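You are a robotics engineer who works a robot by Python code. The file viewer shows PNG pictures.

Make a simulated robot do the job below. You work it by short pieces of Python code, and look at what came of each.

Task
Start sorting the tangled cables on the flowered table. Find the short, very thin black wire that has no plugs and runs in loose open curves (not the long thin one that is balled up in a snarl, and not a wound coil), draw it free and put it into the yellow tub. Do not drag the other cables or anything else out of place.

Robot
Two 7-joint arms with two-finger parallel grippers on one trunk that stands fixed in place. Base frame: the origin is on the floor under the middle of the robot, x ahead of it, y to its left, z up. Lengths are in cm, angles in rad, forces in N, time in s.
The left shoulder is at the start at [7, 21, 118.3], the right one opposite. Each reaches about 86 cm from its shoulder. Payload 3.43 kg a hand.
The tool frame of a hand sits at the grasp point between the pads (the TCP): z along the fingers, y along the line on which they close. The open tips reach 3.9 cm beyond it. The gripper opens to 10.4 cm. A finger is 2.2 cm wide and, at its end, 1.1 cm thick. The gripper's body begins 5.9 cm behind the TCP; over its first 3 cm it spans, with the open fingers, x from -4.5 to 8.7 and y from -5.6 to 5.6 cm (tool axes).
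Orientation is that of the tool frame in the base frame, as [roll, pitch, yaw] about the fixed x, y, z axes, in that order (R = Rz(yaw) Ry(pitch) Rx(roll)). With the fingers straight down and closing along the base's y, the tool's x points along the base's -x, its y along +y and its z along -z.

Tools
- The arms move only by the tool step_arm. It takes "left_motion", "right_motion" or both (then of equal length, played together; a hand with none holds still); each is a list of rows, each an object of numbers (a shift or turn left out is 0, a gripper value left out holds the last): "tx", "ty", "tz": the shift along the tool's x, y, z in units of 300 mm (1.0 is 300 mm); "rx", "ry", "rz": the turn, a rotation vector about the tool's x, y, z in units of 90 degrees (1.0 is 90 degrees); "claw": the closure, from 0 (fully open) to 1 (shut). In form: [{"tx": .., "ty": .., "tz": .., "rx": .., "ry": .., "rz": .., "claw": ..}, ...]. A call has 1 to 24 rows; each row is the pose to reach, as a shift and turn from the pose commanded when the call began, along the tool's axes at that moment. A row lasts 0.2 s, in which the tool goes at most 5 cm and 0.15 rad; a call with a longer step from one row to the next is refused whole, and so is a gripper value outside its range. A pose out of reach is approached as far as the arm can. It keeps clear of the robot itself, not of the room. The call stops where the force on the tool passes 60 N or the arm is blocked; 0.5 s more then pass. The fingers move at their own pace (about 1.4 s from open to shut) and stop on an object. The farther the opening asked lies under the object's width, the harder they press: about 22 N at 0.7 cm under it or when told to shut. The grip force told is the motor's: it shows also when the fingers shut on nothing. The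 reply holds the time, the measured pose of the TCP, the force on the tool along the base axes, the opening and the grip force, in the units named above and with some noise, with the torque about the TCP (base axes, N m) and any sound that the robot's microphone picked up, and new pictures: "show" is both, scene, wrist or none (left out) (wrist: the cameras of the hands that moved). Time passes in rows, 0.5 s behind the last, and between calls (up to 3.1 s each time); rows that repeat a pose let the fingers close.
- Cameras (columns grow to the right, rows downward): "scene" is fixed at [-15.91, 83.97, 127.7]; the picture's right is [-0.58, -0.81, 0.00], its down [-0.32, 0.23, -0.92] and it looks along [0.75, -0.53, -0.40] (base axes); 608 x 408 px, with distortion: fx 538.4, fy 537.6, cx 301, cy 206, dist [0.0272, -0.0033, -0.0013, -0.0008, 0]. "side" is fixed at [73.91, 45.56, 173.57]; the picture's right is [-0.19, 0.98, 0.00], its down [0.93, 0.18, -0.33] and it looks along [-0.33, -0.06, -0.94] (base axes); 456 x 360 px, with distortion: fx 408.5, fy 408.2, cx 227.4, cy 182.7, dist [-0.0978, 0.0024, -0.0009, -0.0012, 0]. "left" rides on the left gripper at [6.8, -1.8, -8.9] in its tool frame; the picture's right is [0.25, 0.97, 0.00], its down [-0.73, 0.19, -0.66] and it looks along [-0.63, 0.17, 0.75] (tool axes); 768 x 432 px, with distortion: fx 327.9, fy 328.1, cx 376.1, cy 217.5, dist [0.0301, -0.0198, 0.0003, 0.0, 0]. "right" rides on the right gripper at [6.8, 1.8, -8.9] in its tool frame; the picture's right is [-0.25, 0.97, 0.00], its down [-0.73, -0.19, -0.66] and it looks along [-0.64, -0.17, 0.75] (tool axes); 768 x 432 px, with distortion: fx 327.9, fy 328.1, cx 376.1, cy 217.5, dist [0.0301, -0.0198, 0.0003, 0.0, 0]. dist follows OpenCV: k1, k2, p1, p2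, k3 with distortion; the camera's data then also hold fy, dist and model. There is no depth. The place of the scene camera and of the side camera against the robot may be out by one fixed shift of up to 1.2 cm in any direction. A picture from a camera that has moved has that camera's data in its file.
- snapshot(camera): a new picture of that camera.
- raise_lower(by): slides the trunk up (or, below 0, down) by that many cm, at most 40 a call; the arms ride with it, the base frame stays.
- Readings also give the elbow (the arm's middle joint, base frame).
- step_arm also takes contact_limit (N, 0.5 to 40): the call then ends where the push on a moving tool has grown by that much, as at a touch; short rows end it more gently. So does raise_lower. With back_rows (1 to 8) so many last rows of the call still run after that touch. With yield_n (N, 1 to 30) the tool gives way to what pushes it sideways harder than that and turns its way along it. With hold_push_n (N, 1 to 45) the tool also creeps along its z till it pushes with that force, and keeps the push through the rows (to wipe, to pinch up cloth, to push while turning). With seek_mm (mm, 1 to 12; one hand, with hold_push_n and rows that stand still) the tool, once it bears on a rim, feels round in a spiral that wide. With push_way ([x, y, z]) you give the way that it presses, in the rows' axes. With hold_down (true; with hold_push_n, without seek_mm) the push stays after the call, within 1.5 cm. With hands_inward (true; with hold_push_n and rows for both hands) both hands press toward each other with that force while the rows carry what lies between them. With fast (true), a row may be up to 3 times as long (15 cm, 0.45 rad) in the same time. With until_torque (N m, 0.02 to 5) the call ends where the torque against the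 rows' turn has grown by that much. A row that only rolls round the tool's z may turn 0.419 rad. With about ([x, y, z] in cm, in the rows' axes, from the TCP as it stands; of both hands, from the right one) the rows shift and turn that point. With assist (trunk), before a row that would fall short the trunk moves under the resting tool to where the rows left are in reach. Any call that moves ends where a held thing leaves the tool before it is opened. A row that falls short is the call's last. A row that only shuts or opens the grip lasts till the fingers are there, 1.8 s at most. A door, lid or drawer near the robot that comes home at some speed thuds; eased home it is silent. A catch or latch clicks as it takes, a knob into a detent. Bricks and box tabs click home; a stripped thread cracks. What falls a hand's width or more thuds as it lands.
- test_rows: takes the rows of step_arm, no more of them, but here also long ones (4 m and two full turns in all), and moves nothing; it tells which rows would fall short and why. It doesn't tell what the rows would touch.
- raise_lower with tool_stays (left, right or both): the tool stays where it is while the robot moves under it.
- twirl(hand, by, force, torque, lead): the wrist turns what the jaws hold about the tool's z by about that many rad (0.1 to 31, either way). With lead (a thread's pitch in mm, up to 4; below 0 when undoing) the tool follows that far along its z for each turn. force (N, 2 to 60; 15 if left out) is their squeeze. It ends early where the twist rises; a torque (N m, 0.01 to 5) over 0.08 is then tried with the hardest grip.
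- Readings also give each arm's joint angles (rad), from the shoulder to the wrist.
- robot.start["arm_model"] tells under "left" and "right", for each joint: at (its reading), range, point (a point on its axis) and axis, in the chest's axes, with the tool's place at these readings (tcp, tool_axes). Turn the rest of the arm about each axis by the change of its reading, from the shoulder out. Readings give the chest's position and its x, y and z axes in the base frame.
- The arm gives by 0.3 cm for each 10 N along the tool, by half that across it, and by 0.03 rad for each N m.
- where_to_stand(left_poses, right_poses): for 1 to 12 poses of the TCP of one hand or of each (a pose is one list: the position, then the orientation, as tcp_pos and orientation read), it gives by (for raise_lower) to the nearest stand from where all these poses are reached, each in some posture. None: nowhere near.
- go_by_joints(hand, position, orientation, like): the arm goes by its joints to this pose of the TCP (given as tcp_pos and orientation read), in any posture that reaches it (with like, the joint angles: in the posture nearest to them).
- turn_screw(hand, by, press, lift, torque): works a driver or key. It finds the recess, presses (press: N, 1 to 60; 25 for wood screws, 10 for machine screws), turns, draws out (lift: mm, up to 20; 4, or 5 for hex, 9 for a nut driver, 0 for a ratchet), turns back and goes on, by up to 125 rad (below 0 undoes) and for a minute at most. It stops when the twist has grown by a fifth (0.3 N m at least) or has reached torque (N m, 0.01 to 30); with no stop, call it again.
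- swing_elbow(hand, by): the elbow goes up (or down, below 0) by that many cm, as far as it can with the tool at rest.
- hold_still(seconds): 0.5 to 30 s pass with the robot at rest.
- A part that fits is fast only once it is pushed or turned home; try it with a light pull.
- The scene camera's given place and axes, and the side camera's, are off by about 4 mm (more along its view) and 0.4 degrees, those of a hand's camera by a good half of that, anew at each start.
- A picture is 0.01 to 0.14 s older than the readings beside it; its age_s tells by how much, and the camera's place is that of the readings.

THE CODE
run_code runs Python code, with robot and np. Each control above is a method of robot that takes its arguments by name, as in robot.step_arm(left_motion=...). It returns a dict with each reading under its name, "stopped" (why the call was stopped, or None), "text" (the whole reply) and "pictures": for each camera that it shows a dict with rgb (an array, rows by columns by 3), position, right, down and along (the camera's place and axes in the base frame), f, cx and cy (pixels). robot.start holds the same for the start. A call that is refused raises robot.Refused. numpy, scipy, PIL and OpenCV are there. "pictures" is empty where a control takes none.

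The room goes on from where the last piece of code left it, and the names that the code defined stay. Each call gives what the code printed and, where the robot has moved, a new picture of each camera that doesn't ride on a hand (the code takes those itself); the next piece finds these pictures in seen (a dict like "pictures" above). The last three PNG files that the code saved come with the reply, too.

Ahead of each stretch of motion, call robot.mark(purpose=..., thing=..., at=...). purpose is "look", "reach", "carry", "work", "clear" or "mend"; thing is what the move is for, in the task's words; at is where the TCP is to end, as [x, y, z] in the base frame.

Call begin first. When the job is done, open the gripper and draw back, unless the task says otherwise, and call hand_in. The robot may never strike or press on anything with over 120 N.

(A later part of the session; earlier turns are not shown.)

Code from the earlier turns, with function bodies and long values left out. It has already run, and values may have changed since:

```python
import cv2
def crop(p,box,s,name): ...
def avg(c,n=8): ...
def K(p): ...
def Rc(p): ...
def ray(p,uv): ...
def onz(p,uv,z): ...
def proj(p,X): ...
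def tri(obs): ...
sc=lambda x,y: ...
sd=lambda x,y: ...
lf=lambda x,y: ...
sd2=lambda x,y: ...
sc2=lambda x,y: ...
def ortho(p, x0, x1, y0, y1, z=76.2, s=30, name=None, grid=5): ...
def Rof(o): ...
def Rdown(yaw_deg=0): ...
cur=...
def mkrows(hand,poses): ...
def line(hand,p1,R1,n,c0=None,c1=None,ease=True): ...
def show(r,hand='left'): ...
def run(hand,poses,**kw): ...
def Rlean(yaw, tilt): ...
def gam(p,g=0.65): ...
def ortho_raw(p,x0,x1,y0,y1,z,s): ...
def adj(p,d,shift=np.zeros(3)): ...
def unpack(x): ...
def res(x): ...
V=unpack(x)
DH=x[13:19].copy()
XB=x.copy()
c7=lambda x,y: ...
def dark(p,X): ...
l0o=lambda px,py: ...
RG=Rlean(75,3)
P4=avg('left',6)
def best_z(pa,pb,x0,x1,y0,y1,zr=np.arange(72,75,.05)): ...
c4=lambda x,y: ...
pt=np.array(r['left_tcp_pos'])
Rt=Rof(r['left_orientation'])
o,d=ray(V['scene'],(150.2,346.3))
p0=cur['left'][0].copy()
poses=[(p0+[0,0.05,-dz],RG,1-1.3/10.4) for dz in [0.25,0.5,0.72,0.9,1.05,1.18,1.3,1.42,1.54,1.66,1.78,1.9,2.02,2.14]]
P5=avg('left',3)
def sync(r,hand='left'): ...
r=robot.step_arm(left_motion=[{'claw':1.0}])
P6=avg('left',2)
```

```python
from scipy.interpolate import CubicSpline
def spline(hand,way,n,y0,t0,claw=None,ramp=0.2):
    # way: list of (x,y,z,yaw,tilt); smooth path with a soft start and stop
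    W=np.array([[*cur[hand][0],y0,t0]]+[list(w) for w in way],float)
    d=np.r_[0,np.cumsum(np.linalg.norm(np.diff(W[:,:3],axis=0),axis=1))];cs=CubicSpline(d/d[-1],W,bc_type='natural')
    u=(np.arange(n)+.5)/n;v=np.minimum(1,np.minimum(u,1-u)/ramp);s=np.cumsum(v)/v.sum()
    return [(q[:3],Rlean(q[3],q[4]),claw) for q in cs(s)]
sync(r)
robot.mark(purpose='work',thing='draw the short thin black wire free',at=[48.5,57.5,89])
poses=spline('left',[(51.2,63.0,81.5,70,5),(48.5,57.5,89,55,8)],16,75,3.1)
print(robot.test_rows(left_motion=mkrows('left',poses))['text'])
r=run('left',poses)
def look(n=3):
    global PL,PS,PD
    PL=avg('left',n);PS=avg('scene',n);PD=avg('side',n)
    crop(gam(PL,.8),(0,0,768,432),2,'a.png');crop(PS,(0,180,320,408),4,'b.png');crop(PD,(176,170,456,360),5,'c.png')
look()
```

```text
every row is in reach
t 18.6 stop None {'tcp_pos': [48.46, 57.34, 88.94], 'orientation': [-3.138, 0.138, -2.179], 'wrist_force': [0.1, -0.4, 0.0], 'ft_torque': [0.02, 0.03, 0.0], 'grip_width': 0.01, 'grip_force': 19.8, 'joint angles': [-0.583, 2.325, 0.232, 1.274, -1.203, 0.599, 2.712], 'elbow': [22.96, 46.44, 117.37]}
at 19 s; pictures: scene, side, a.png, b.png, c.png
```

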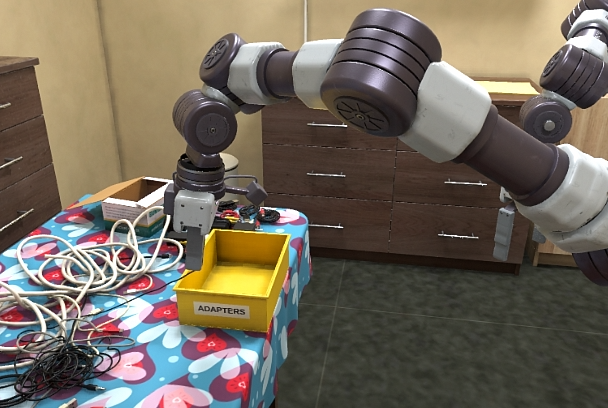

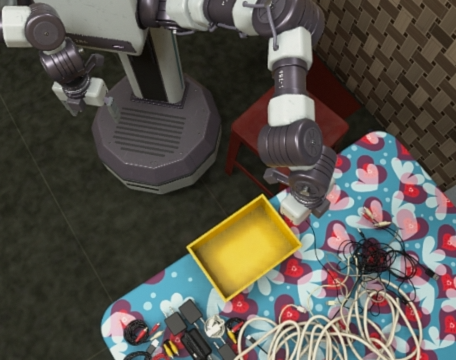

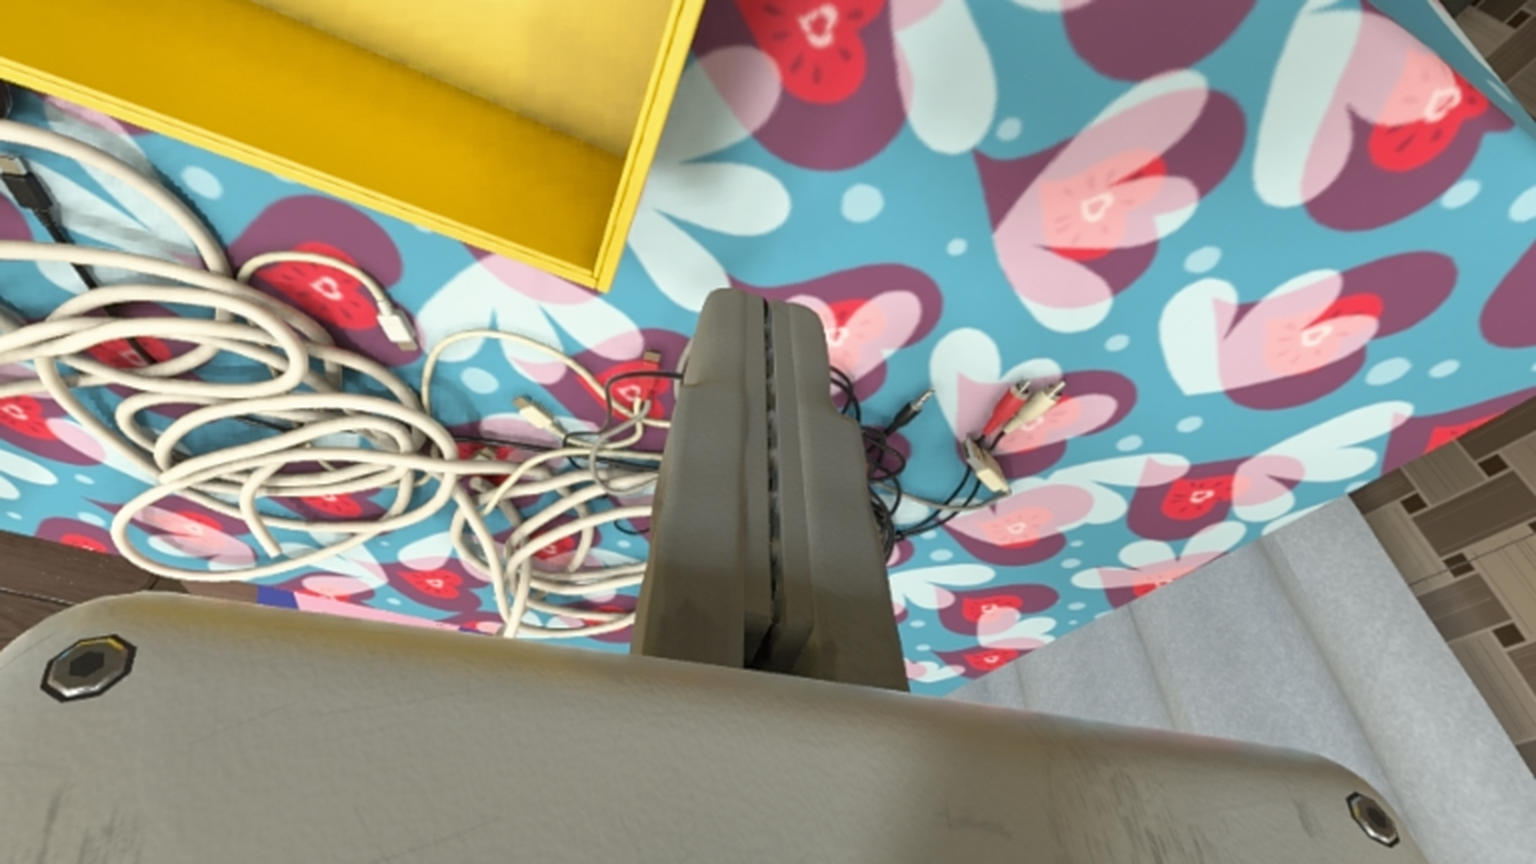

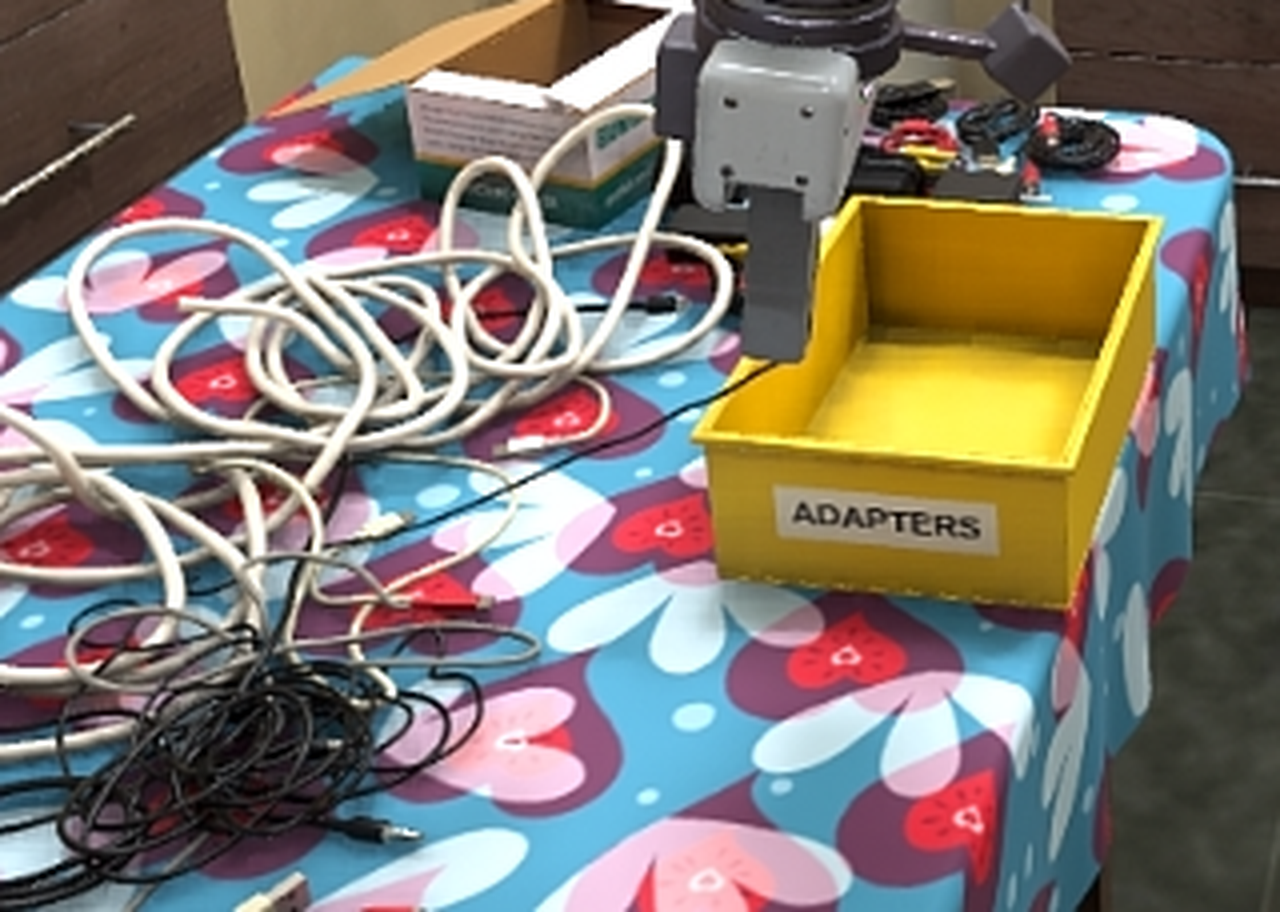

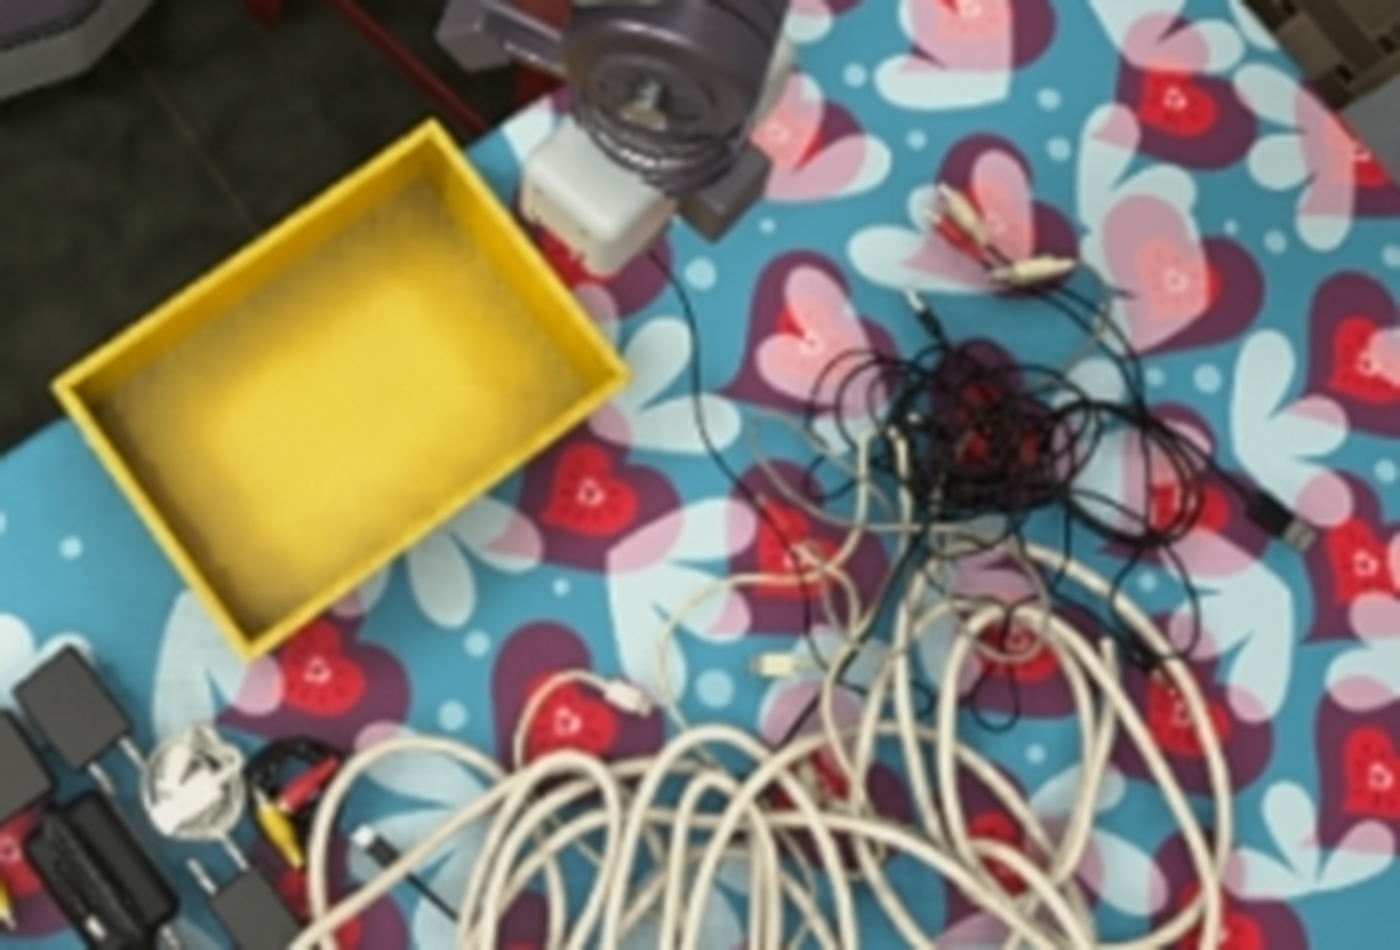

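```python
robot.mark(purpose='work',thing='draw the short thin black wire free',at=[45.5,51,97])
poses=spline('left',[(45.5,51,97,57,14)],16,55,8)
t=robot.test_rows(left_motion=mkrows('left',poses))['text'];print(t)
if t.startswith('every'):
    r=run('left',poses,contact_limit=4);print([k for k in r if not k.startswith(('left_','right_'))])
    look()
```

```text
every row is in reach
t 23.7 stop None {'tcp_pos': [45.37, 50.96, 96.86], 'orientation': [-3.136, 0.241, -2.152], 'wrist_force': [-0.5, 0.2, -0.4], 'ft_torque': [-0.02, 0.02, 0.01], 'grip_width': 0.01, 'grip_force': 19.8, 'joint angles': [-0.297, 2.4, 0.255, 1.597, -1.302, 0.539, 2.95], 'elbow': [17.67, 44.44, 122.91]}
['stopped', 'text', 'time_s', "left joints allow a turn about the tool's z of", 'trunk travel left (down, up)', 'chest position', 'chest axes', 'pictures']
at 24 s; pictures: scene, side, a.png, b.png, c.png
```

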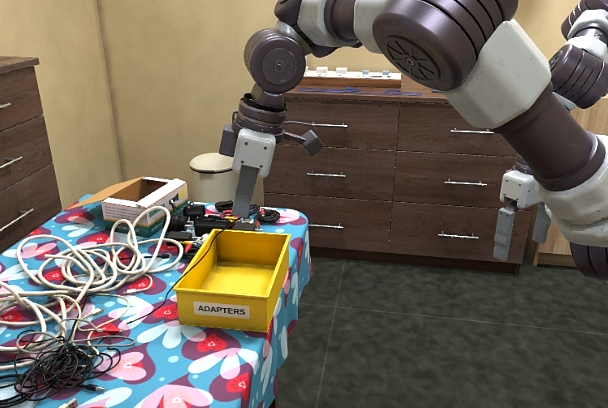

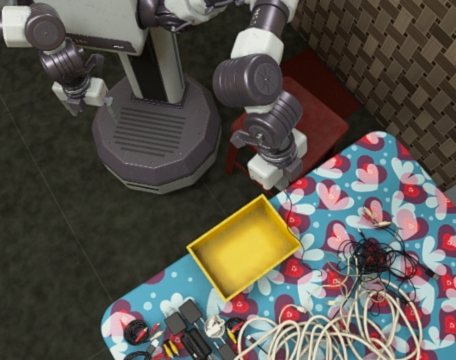

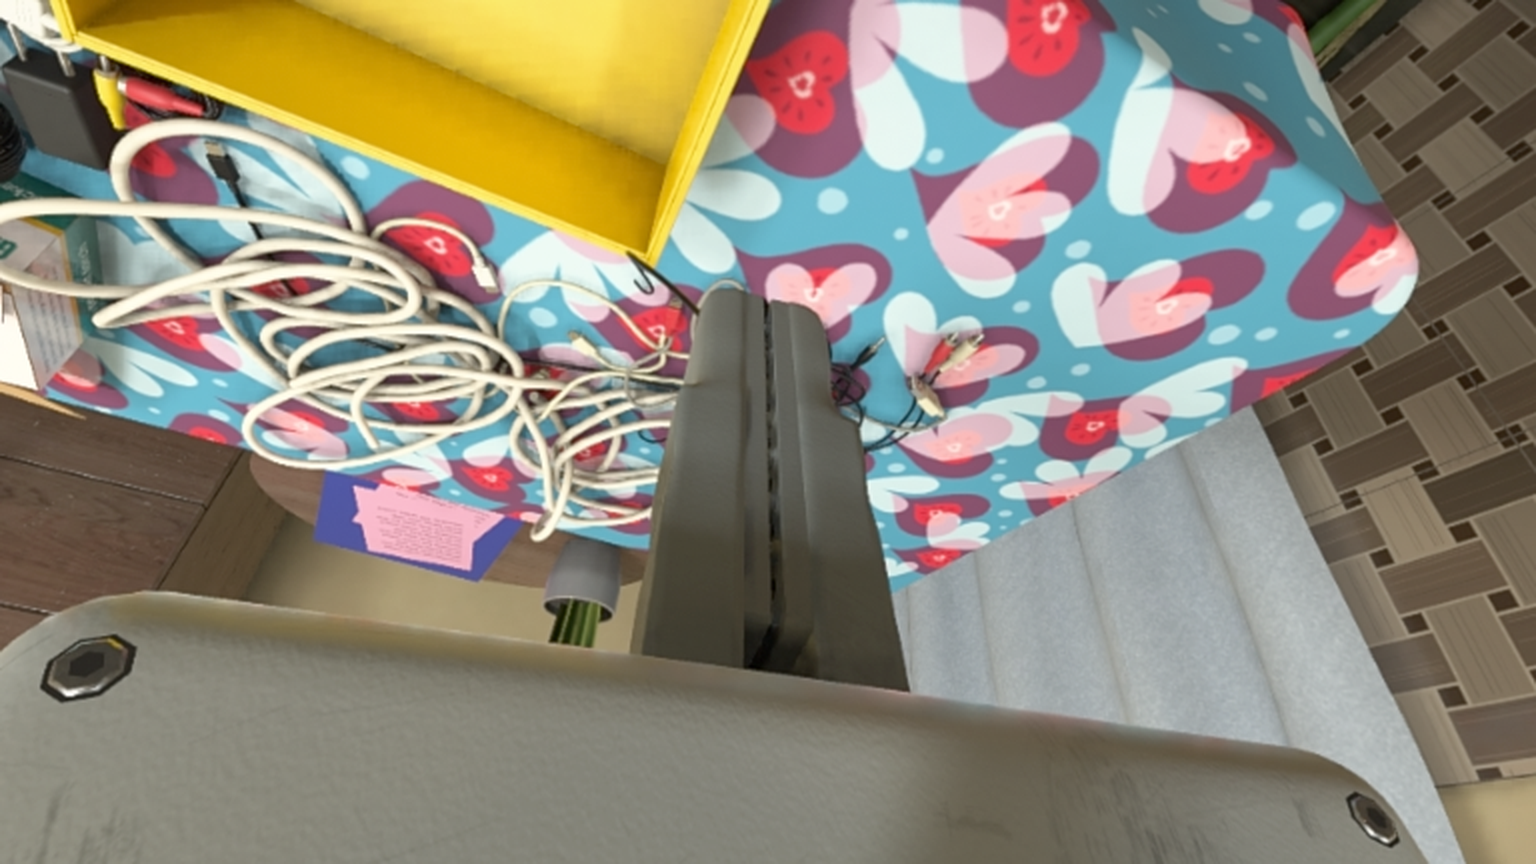

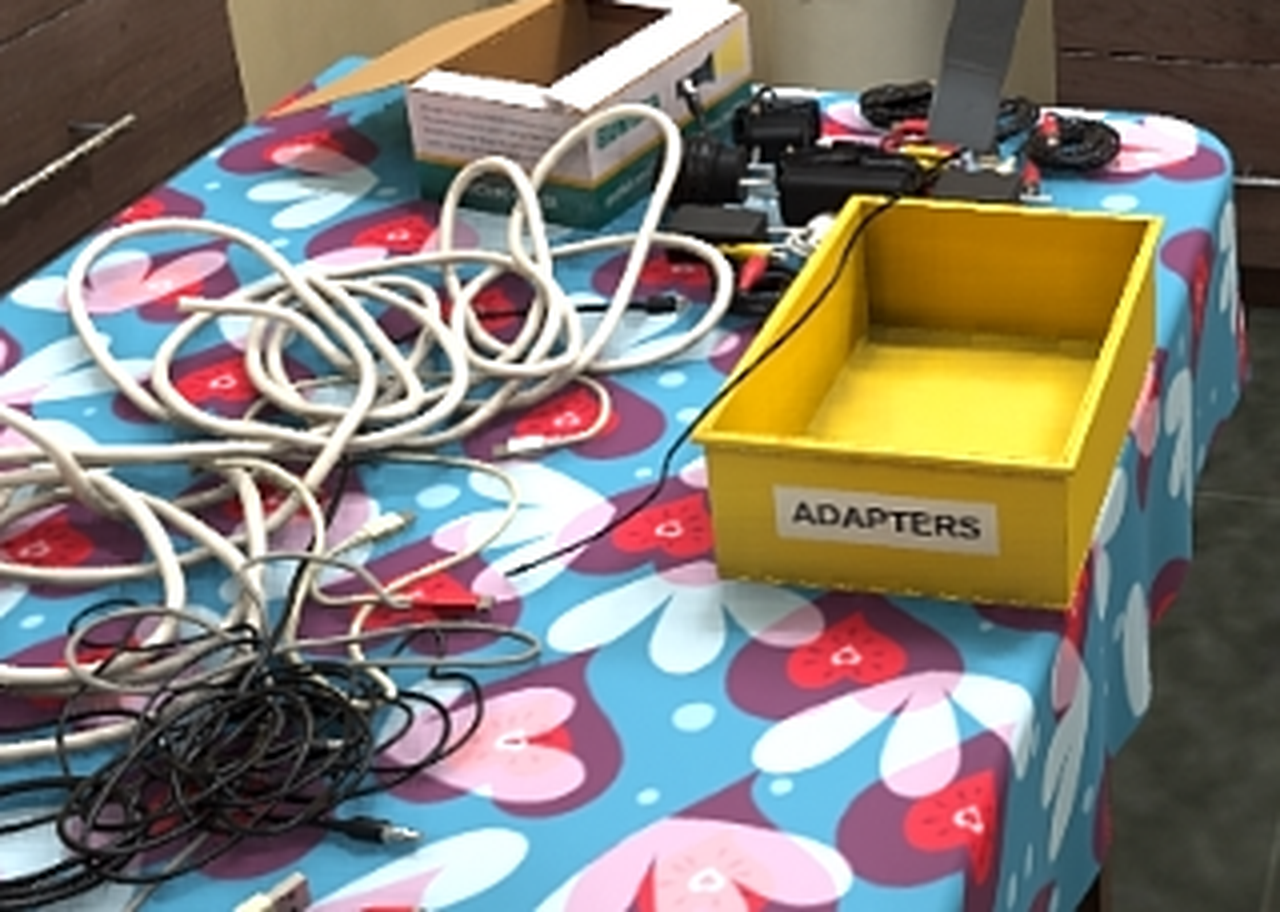

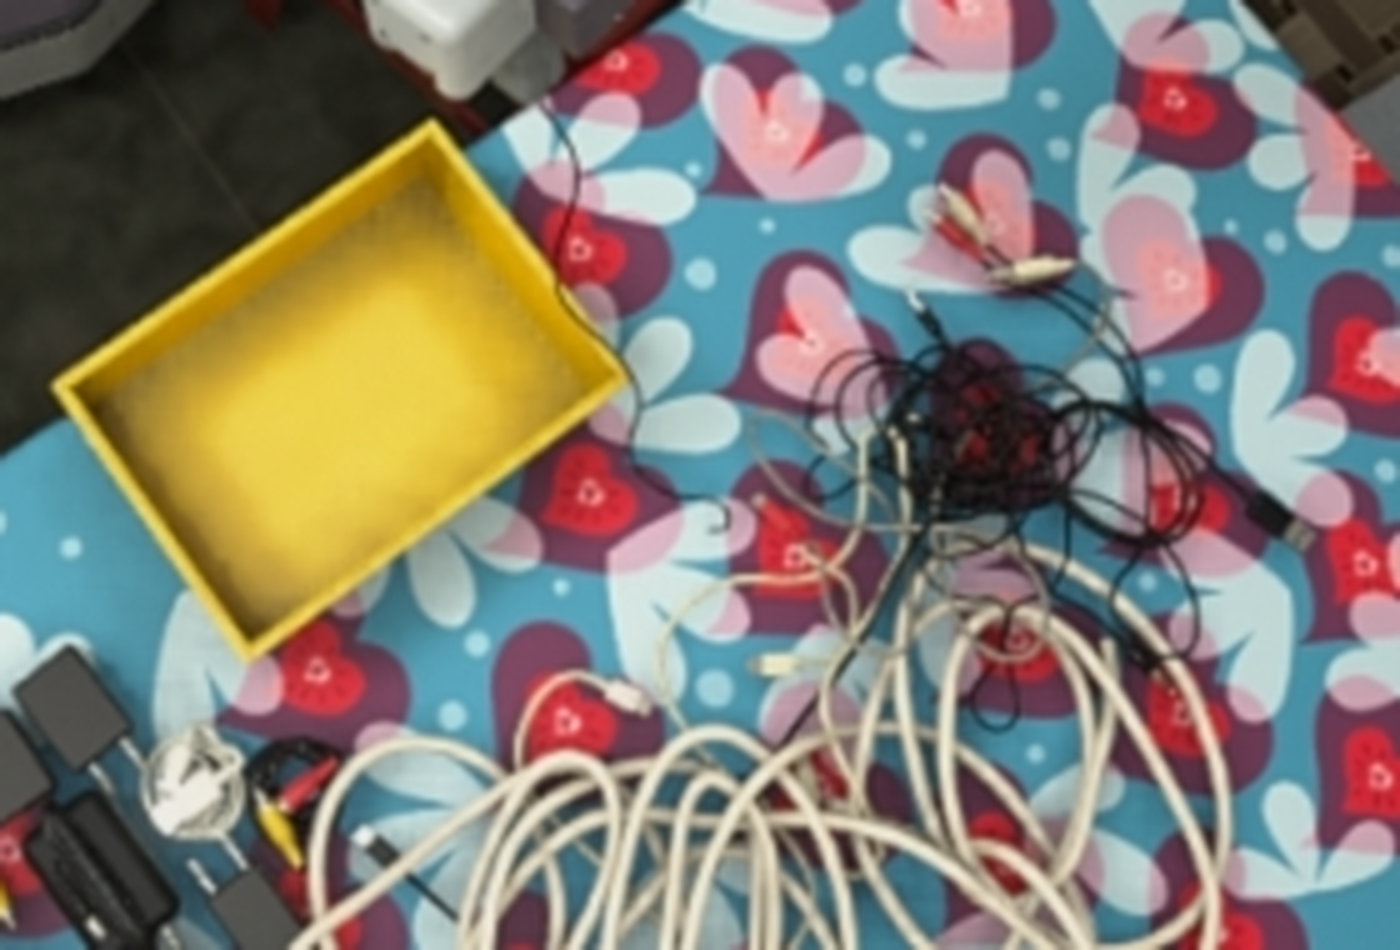

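```python
def cal():
    return adj(PS,XB[1:7],XB[19:22]),adj(PD,XB[7:13],XB[22:25]),adj(PL,DH)
sd5=lambda x,y:(176+(x+.5)/5-.5,170+(y+.5)/5-.5)
def dense(pts,n=300):
    pts=np.array(pts,float);d=np.r_[0,np.cumsum(np.linalg.norm(np.diff(pts,axis=0),axis=1))];u=np.linspace(0,d[-1],n)
    return np.c_[np.interp(u,d,pts[:,0]),np.interp(u,d,pts[:,1])]
def curve3(pa,A,pb,B):
    RB=[ray(pb,b) for b in dense(B)];Bd=dense(B);out=[]
    for a in A:
        o,d=ray(pa,a)
        e=[abs(np.dot(o2-o,np.cross(d,d2)))/np.linalg.norm(np.cross(d,d2)) for o2,d2 in RB]
        X,er=tri([(pa,a),(pb,Bd[int(np.argmin(e))])]);out.append(X);print(X,er)
    out=np.array(out);print('len',np.linalg.norm(np.diff(out,axis=0),axis=1).sum(),'chord',np.linalg.norm(out[0]-out[-1]));return out
cs,cd,cl=cal()
A=[sd5(*q) for q in [(545,100),(572,150),(577,190),(560,250),(562,295),(600,342),(630,372),(637,410),(632,460),(665,492),(715,500),(730,518)]]
B=[sc(*q) for q in [(965,148),(920,180),(860,225),(830,290),(770,352),(705,410),(670,455),(655,495),(600,535),(550,560),(507,575)]]
W=curve3(cd,A,cs,B)
print('end',tri([(cd,sd5(730,518)),(cl,lf(645,292)),(cs,sc(507,575))]))
print('rim corners',tri([(cl,lf(655,265)),(cd,sd5(632,377))]),tri([(cl,lf(66,40)),(cd,sd5(248,663))]),tri([(V['l1'],lf(803,338)),(cd,sd5(433,116))]),tri([(V['l1'],lf(398,543)),(cd,sd5(48,385))]))
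print('floor corners',[onz(p,uv,74.6).round(1) for p,uv in [(V['l1'],lf(628,582)),(V['l2'],lf(152,74)),(cs,sc(868,330))]])
for ps in [[((49,48,106),Rlean(45,20)),((52,44,112),Rlean(35,25))],[((49,48,106),Rlean(45,20)),((50,42,112),Rlean(35,20))],[((48,47,106),Rlean(30,15)),((50,45,112),Rlean(0,15))],[((48,47,106),Rlean(30,20)),((51,45,114),Rlean(15,30))]]:
    print(robot.test_rows(left_motion=mkrows('left',[(p,R,None) for p,R in ps]))['text'])
```

```text
[46.06 52.47 93.65] [0.02, 0.02]
[47.42 54.03 91.94] [0.01, 0.01]
[48.56 54.64 90.18] [0.01, 0.01]
[50.58 54.56 87.61] [0.0, 0.0]
[52.09 55.13 85.82] [0.01, 0.01]
[53.29 57.35 83.38] [0.01, 0.01]
[54.01 59.13 81.6 ] [0.01, 0.01]
[55.24 60.01 79.42] [0.0, 0.0]
[57.09 60.49 76.68] [0.01, 0.01]
[58.06 62.51 75.15] [0.0, 0.0]
[57.99 64.99 74.92] [0.02, 0.02]
[58.64 65.9  74.47] [0.01, 0.01]
len 29.081438639265368 chord 26.57994920988376
end (array([58.72, 65.81, 74.28]), [0.16, 0.22, 0.13])
rim corners (array([53.99, 59.4 , 80.5 ]), [0.02, 0.02]) (array([69.76, 44.34, 80.72]), [0.1, 0.1]) (array([43.42, 48.3 , 81.12]), [0.07, 0.07]) (array([59.32, 33.21, 80.79]), [0.06, 0.06])
floor corners [array([68.2, 44.5, 74.6]), array([68.7, 44.5, 74.6]), array([67.8, 45. , 74.6])]
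left hand would fall short: row 2 (row 2: joint 2, 5 at its end (1 is at the shoulder); short by 4.0 cm and 0.087 rad; another posture of the arm reaches the last pose; with assist the robot looks for a place from which the rows are in reach)
left hand would fall short: row 2 (row 2: joint 2, 5 at its end (1 is at the shoulder); short by 5.5 cm and 0.105 rad; another posture of the arm reaches the last pose; with assist the robot looks for a place from which the rows are in reach)
left hand would fall short: row 2 (row 2: joint 2, 5 at its end (1 is at the shoulder); short by 3.5 cm and 0.262 rad; another posture of the arm reaches the last pose; with assist the robot looks for a place from which the rows are in reach)
every row is in reach
at 24 s; pictures: scene, side
```

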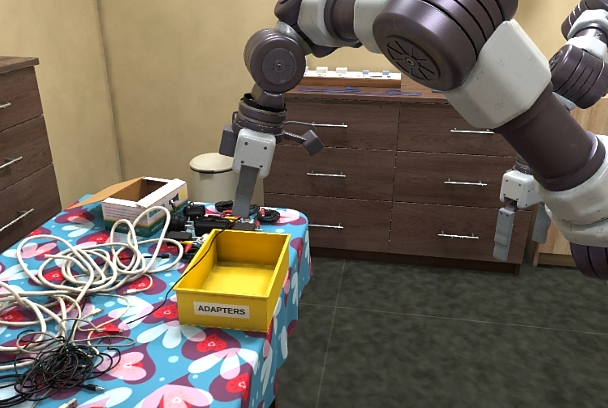

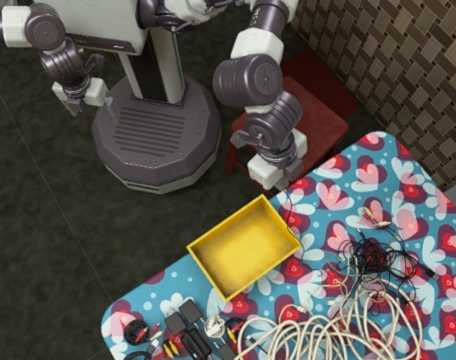

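```python
robot.mark(purpose='carry',thing='short thin black wire into the yellow tub',at=[50,48,78])
poses=spline('left',[(46.8,50.6,105,42,24),(49.5,49.2,111.3,22,31),(54,46.5,113.3,3,33)],18,57,14)
t=robot.test_rows(left_motion=mkrows('left',poses))['text'];print(t)
def look(n=3):
    global PL,PS,PD
    PL=avg('left',n);PS=avg('scene',n);PD=avg('side',n)
    crop(gam(PL,.8),(0,0,768,432),2,'a.png');crop(PS,(100,80,340,350),4,'b.png');crop(PD,(170,150,350,320),6,'c.png')
if t.startswith('every'):
    r=run('left',poses);print([k for k in r if not k.startswith(('left_','right_'))])
    look(1)
```

```text
every row is in reach
t 27.8 stop None {'tcp_pos': [53.83, 46.27, 113.33], 'orientation': [3.139, 0.578, -3.093], 'wrist_force': [0.3, -0.1, -0.2], 'ft_torque': [0.01, 0.0, -0.03], 'grip_width': 0.01, 'grip_force': 19.8, 'joint angles': [-0.243, 2.505, 0.401, 1.248, -1.14, 0.723, 2.03], 'elbow': [16.8, 41.33, 125.82]}
['stopped', 'text', 'time_s', "left joints allow a turn about the tool's z of", 'trunk travel left (down, up)', 'chest position', 'chest axes', 'pictures']
at 29 s; pictures: scene, side, a.png, b.png, c.png
```

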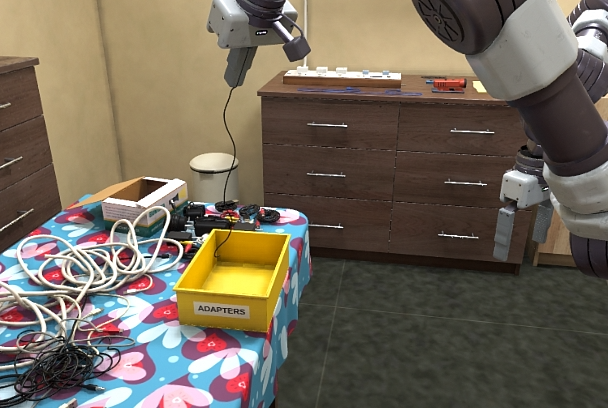

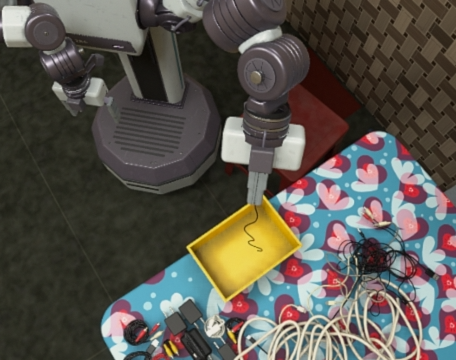

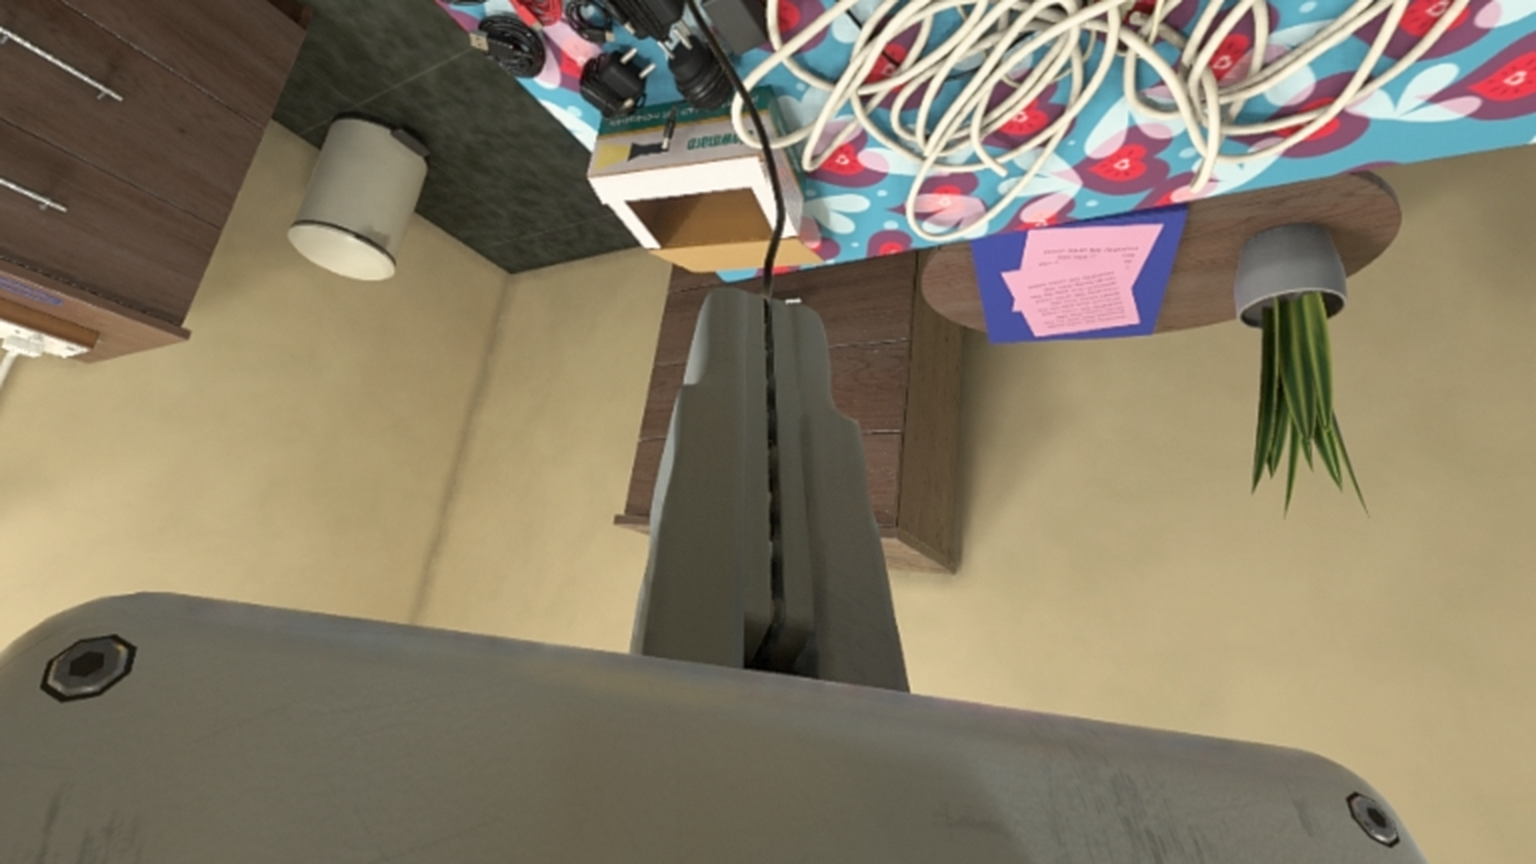

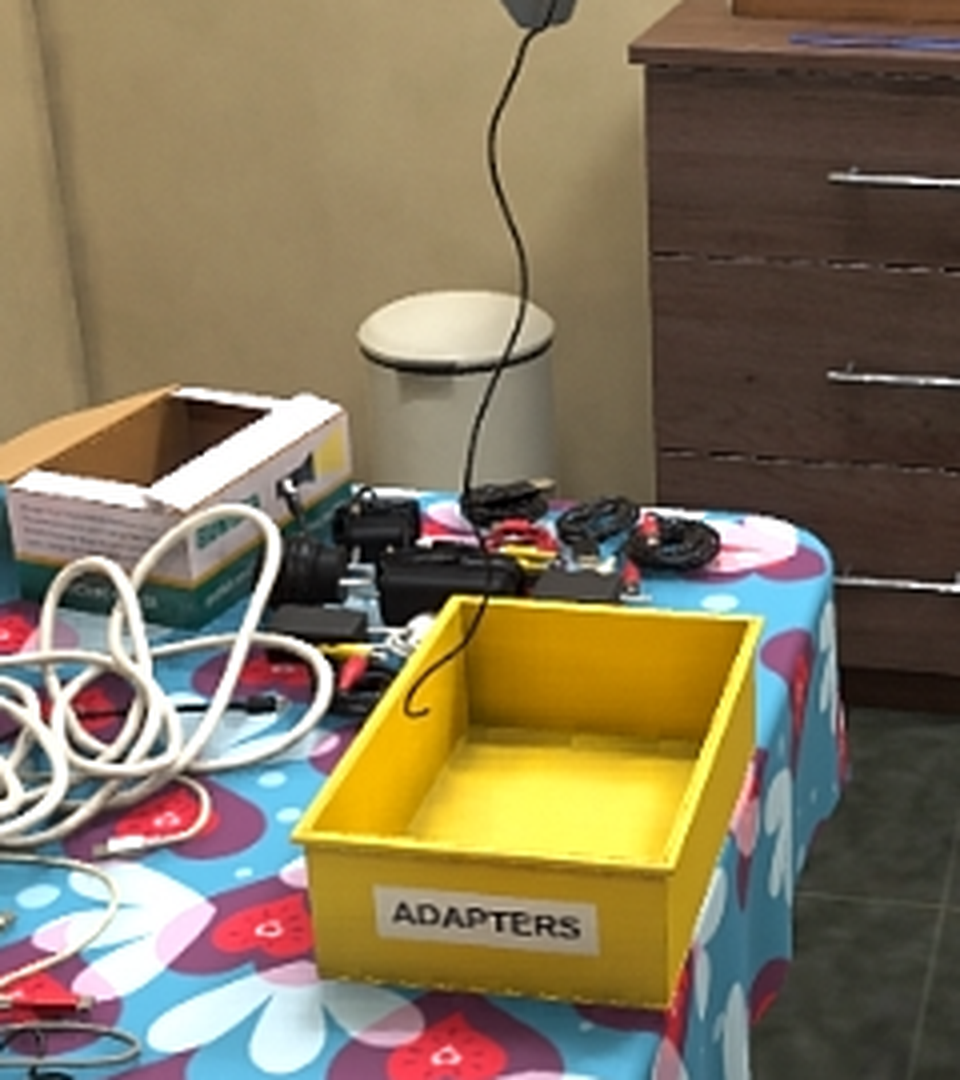

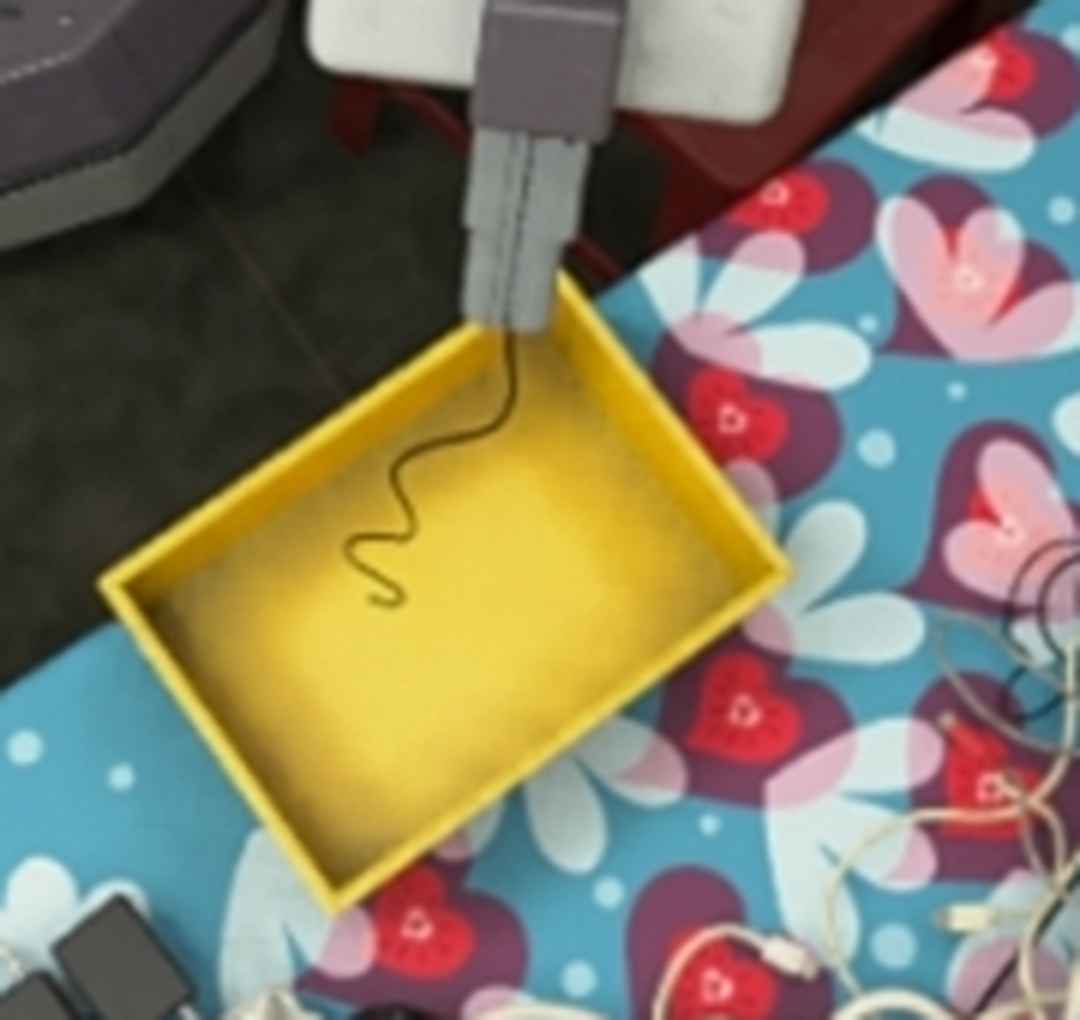

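```python
a=[];b=[]
for i in range(4):
    s1=robot.snapshot(camera='side');s2=robot.snapshot(camera='scene');PD=s1['pictures']['side'];PS=s2['pictures']['scene']
    a.append(PD['rgb'][190:305,185:305]);b.append(PS['rgb'][80:340,170:295])
crop(np.hstack(a),(0,0,480,115),3,'a.png');crop(np.hstack(b),(0,0,500,260),3,'b.png')
```

```text
at 34 s; pictures: a.png, b.png
```

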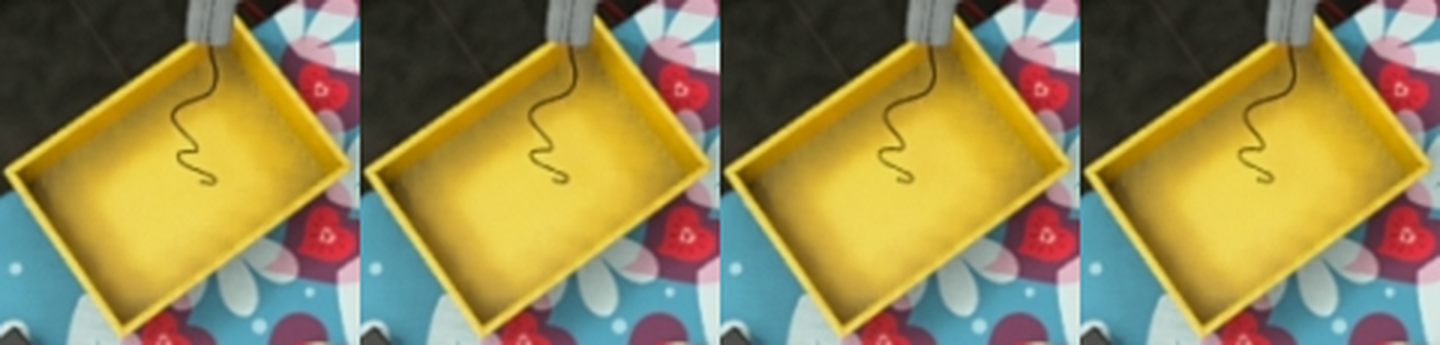

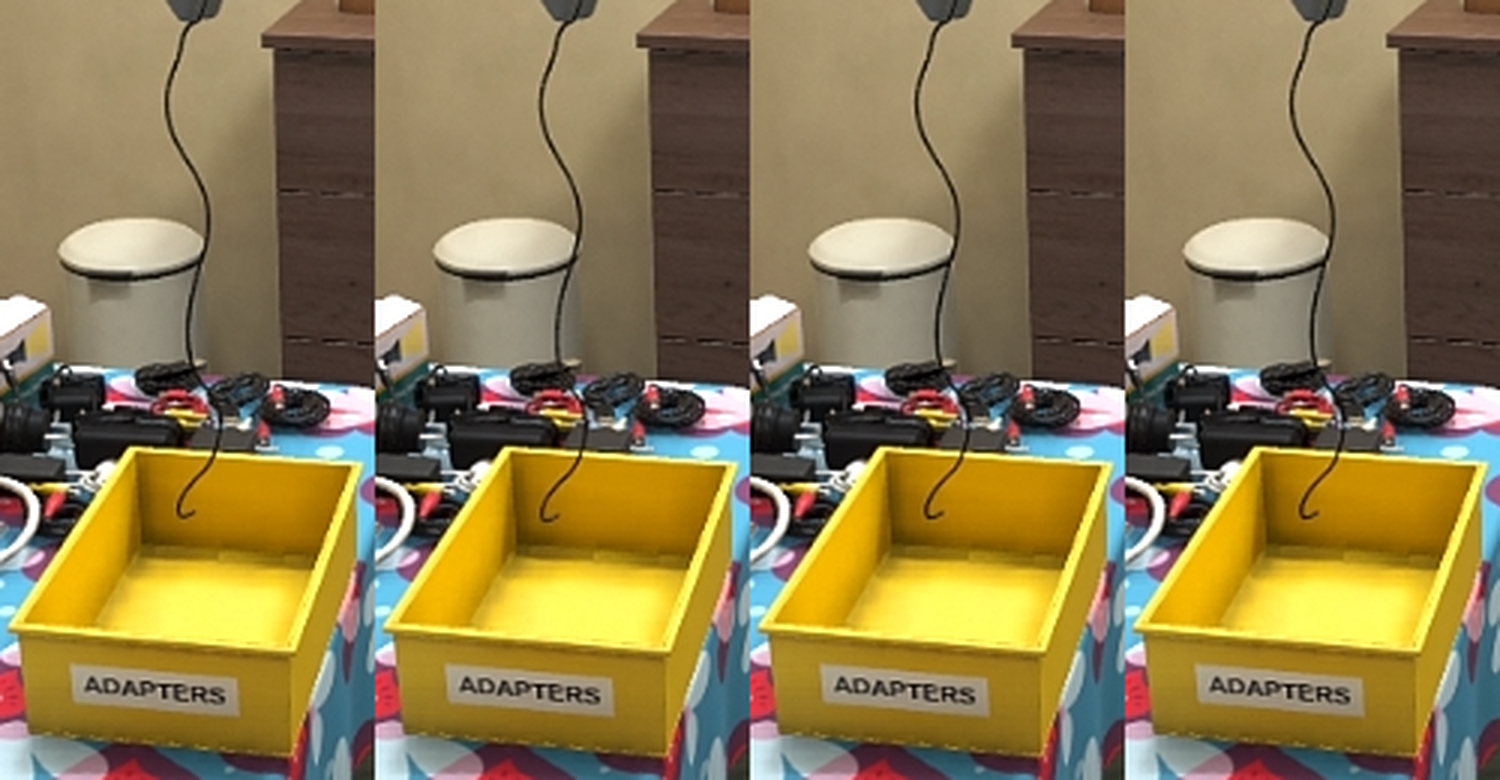

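```python
cs,cd,cl=cal();print(tri([(cd,(246.7,250.3)),(cs,(231,252.3))]))
robot.mark(purpose='carry',thing='short thin black wire into the yellow tub',at=[51,50,78])
poses=spline('left',[(58,42.3,105,2,27),(57.3,43.0,97,4,18),(54.2,46.3,89,10,9)],18,3,33)
t=robot.test_rows(left_motion=mkrows('left',poses))['text'];print(t)
if t.startswith('every'):
    r=run('left',poses);print([k for k in r if not k.startswith(('left_','right_'))])
    look(1)
```

```text
(array([57.71, 47.  , 81.92]), [0.09, 0.09])
every row is in reach
t 38.8 stop None {'tcp_pos': [54.08, 46.13, 88.98], 'orientation': [-3.141, 0.16, -2.972], 'wrist_force': [0.1, 0.0, -0.3], 'ft_torque': [-0.01, 0.04, -0.01], 'grip_width': 0.01, 'grip_force': 19.7, 'joint angles': [-0.641, 2.405, 0.412, 1.433, -1.084, 0.586, 2.257], 'elbow': [25.4, 43.86, 118.17]}
['stopped', 'text', 'time_s', "left joints allow a turn about the tool's z of", 'trunk travel left (down, up)', 'chest position', 'chest axes', 'pictures']
at 39 s; pictures: scene, side, a.png, b.png, c.png
```

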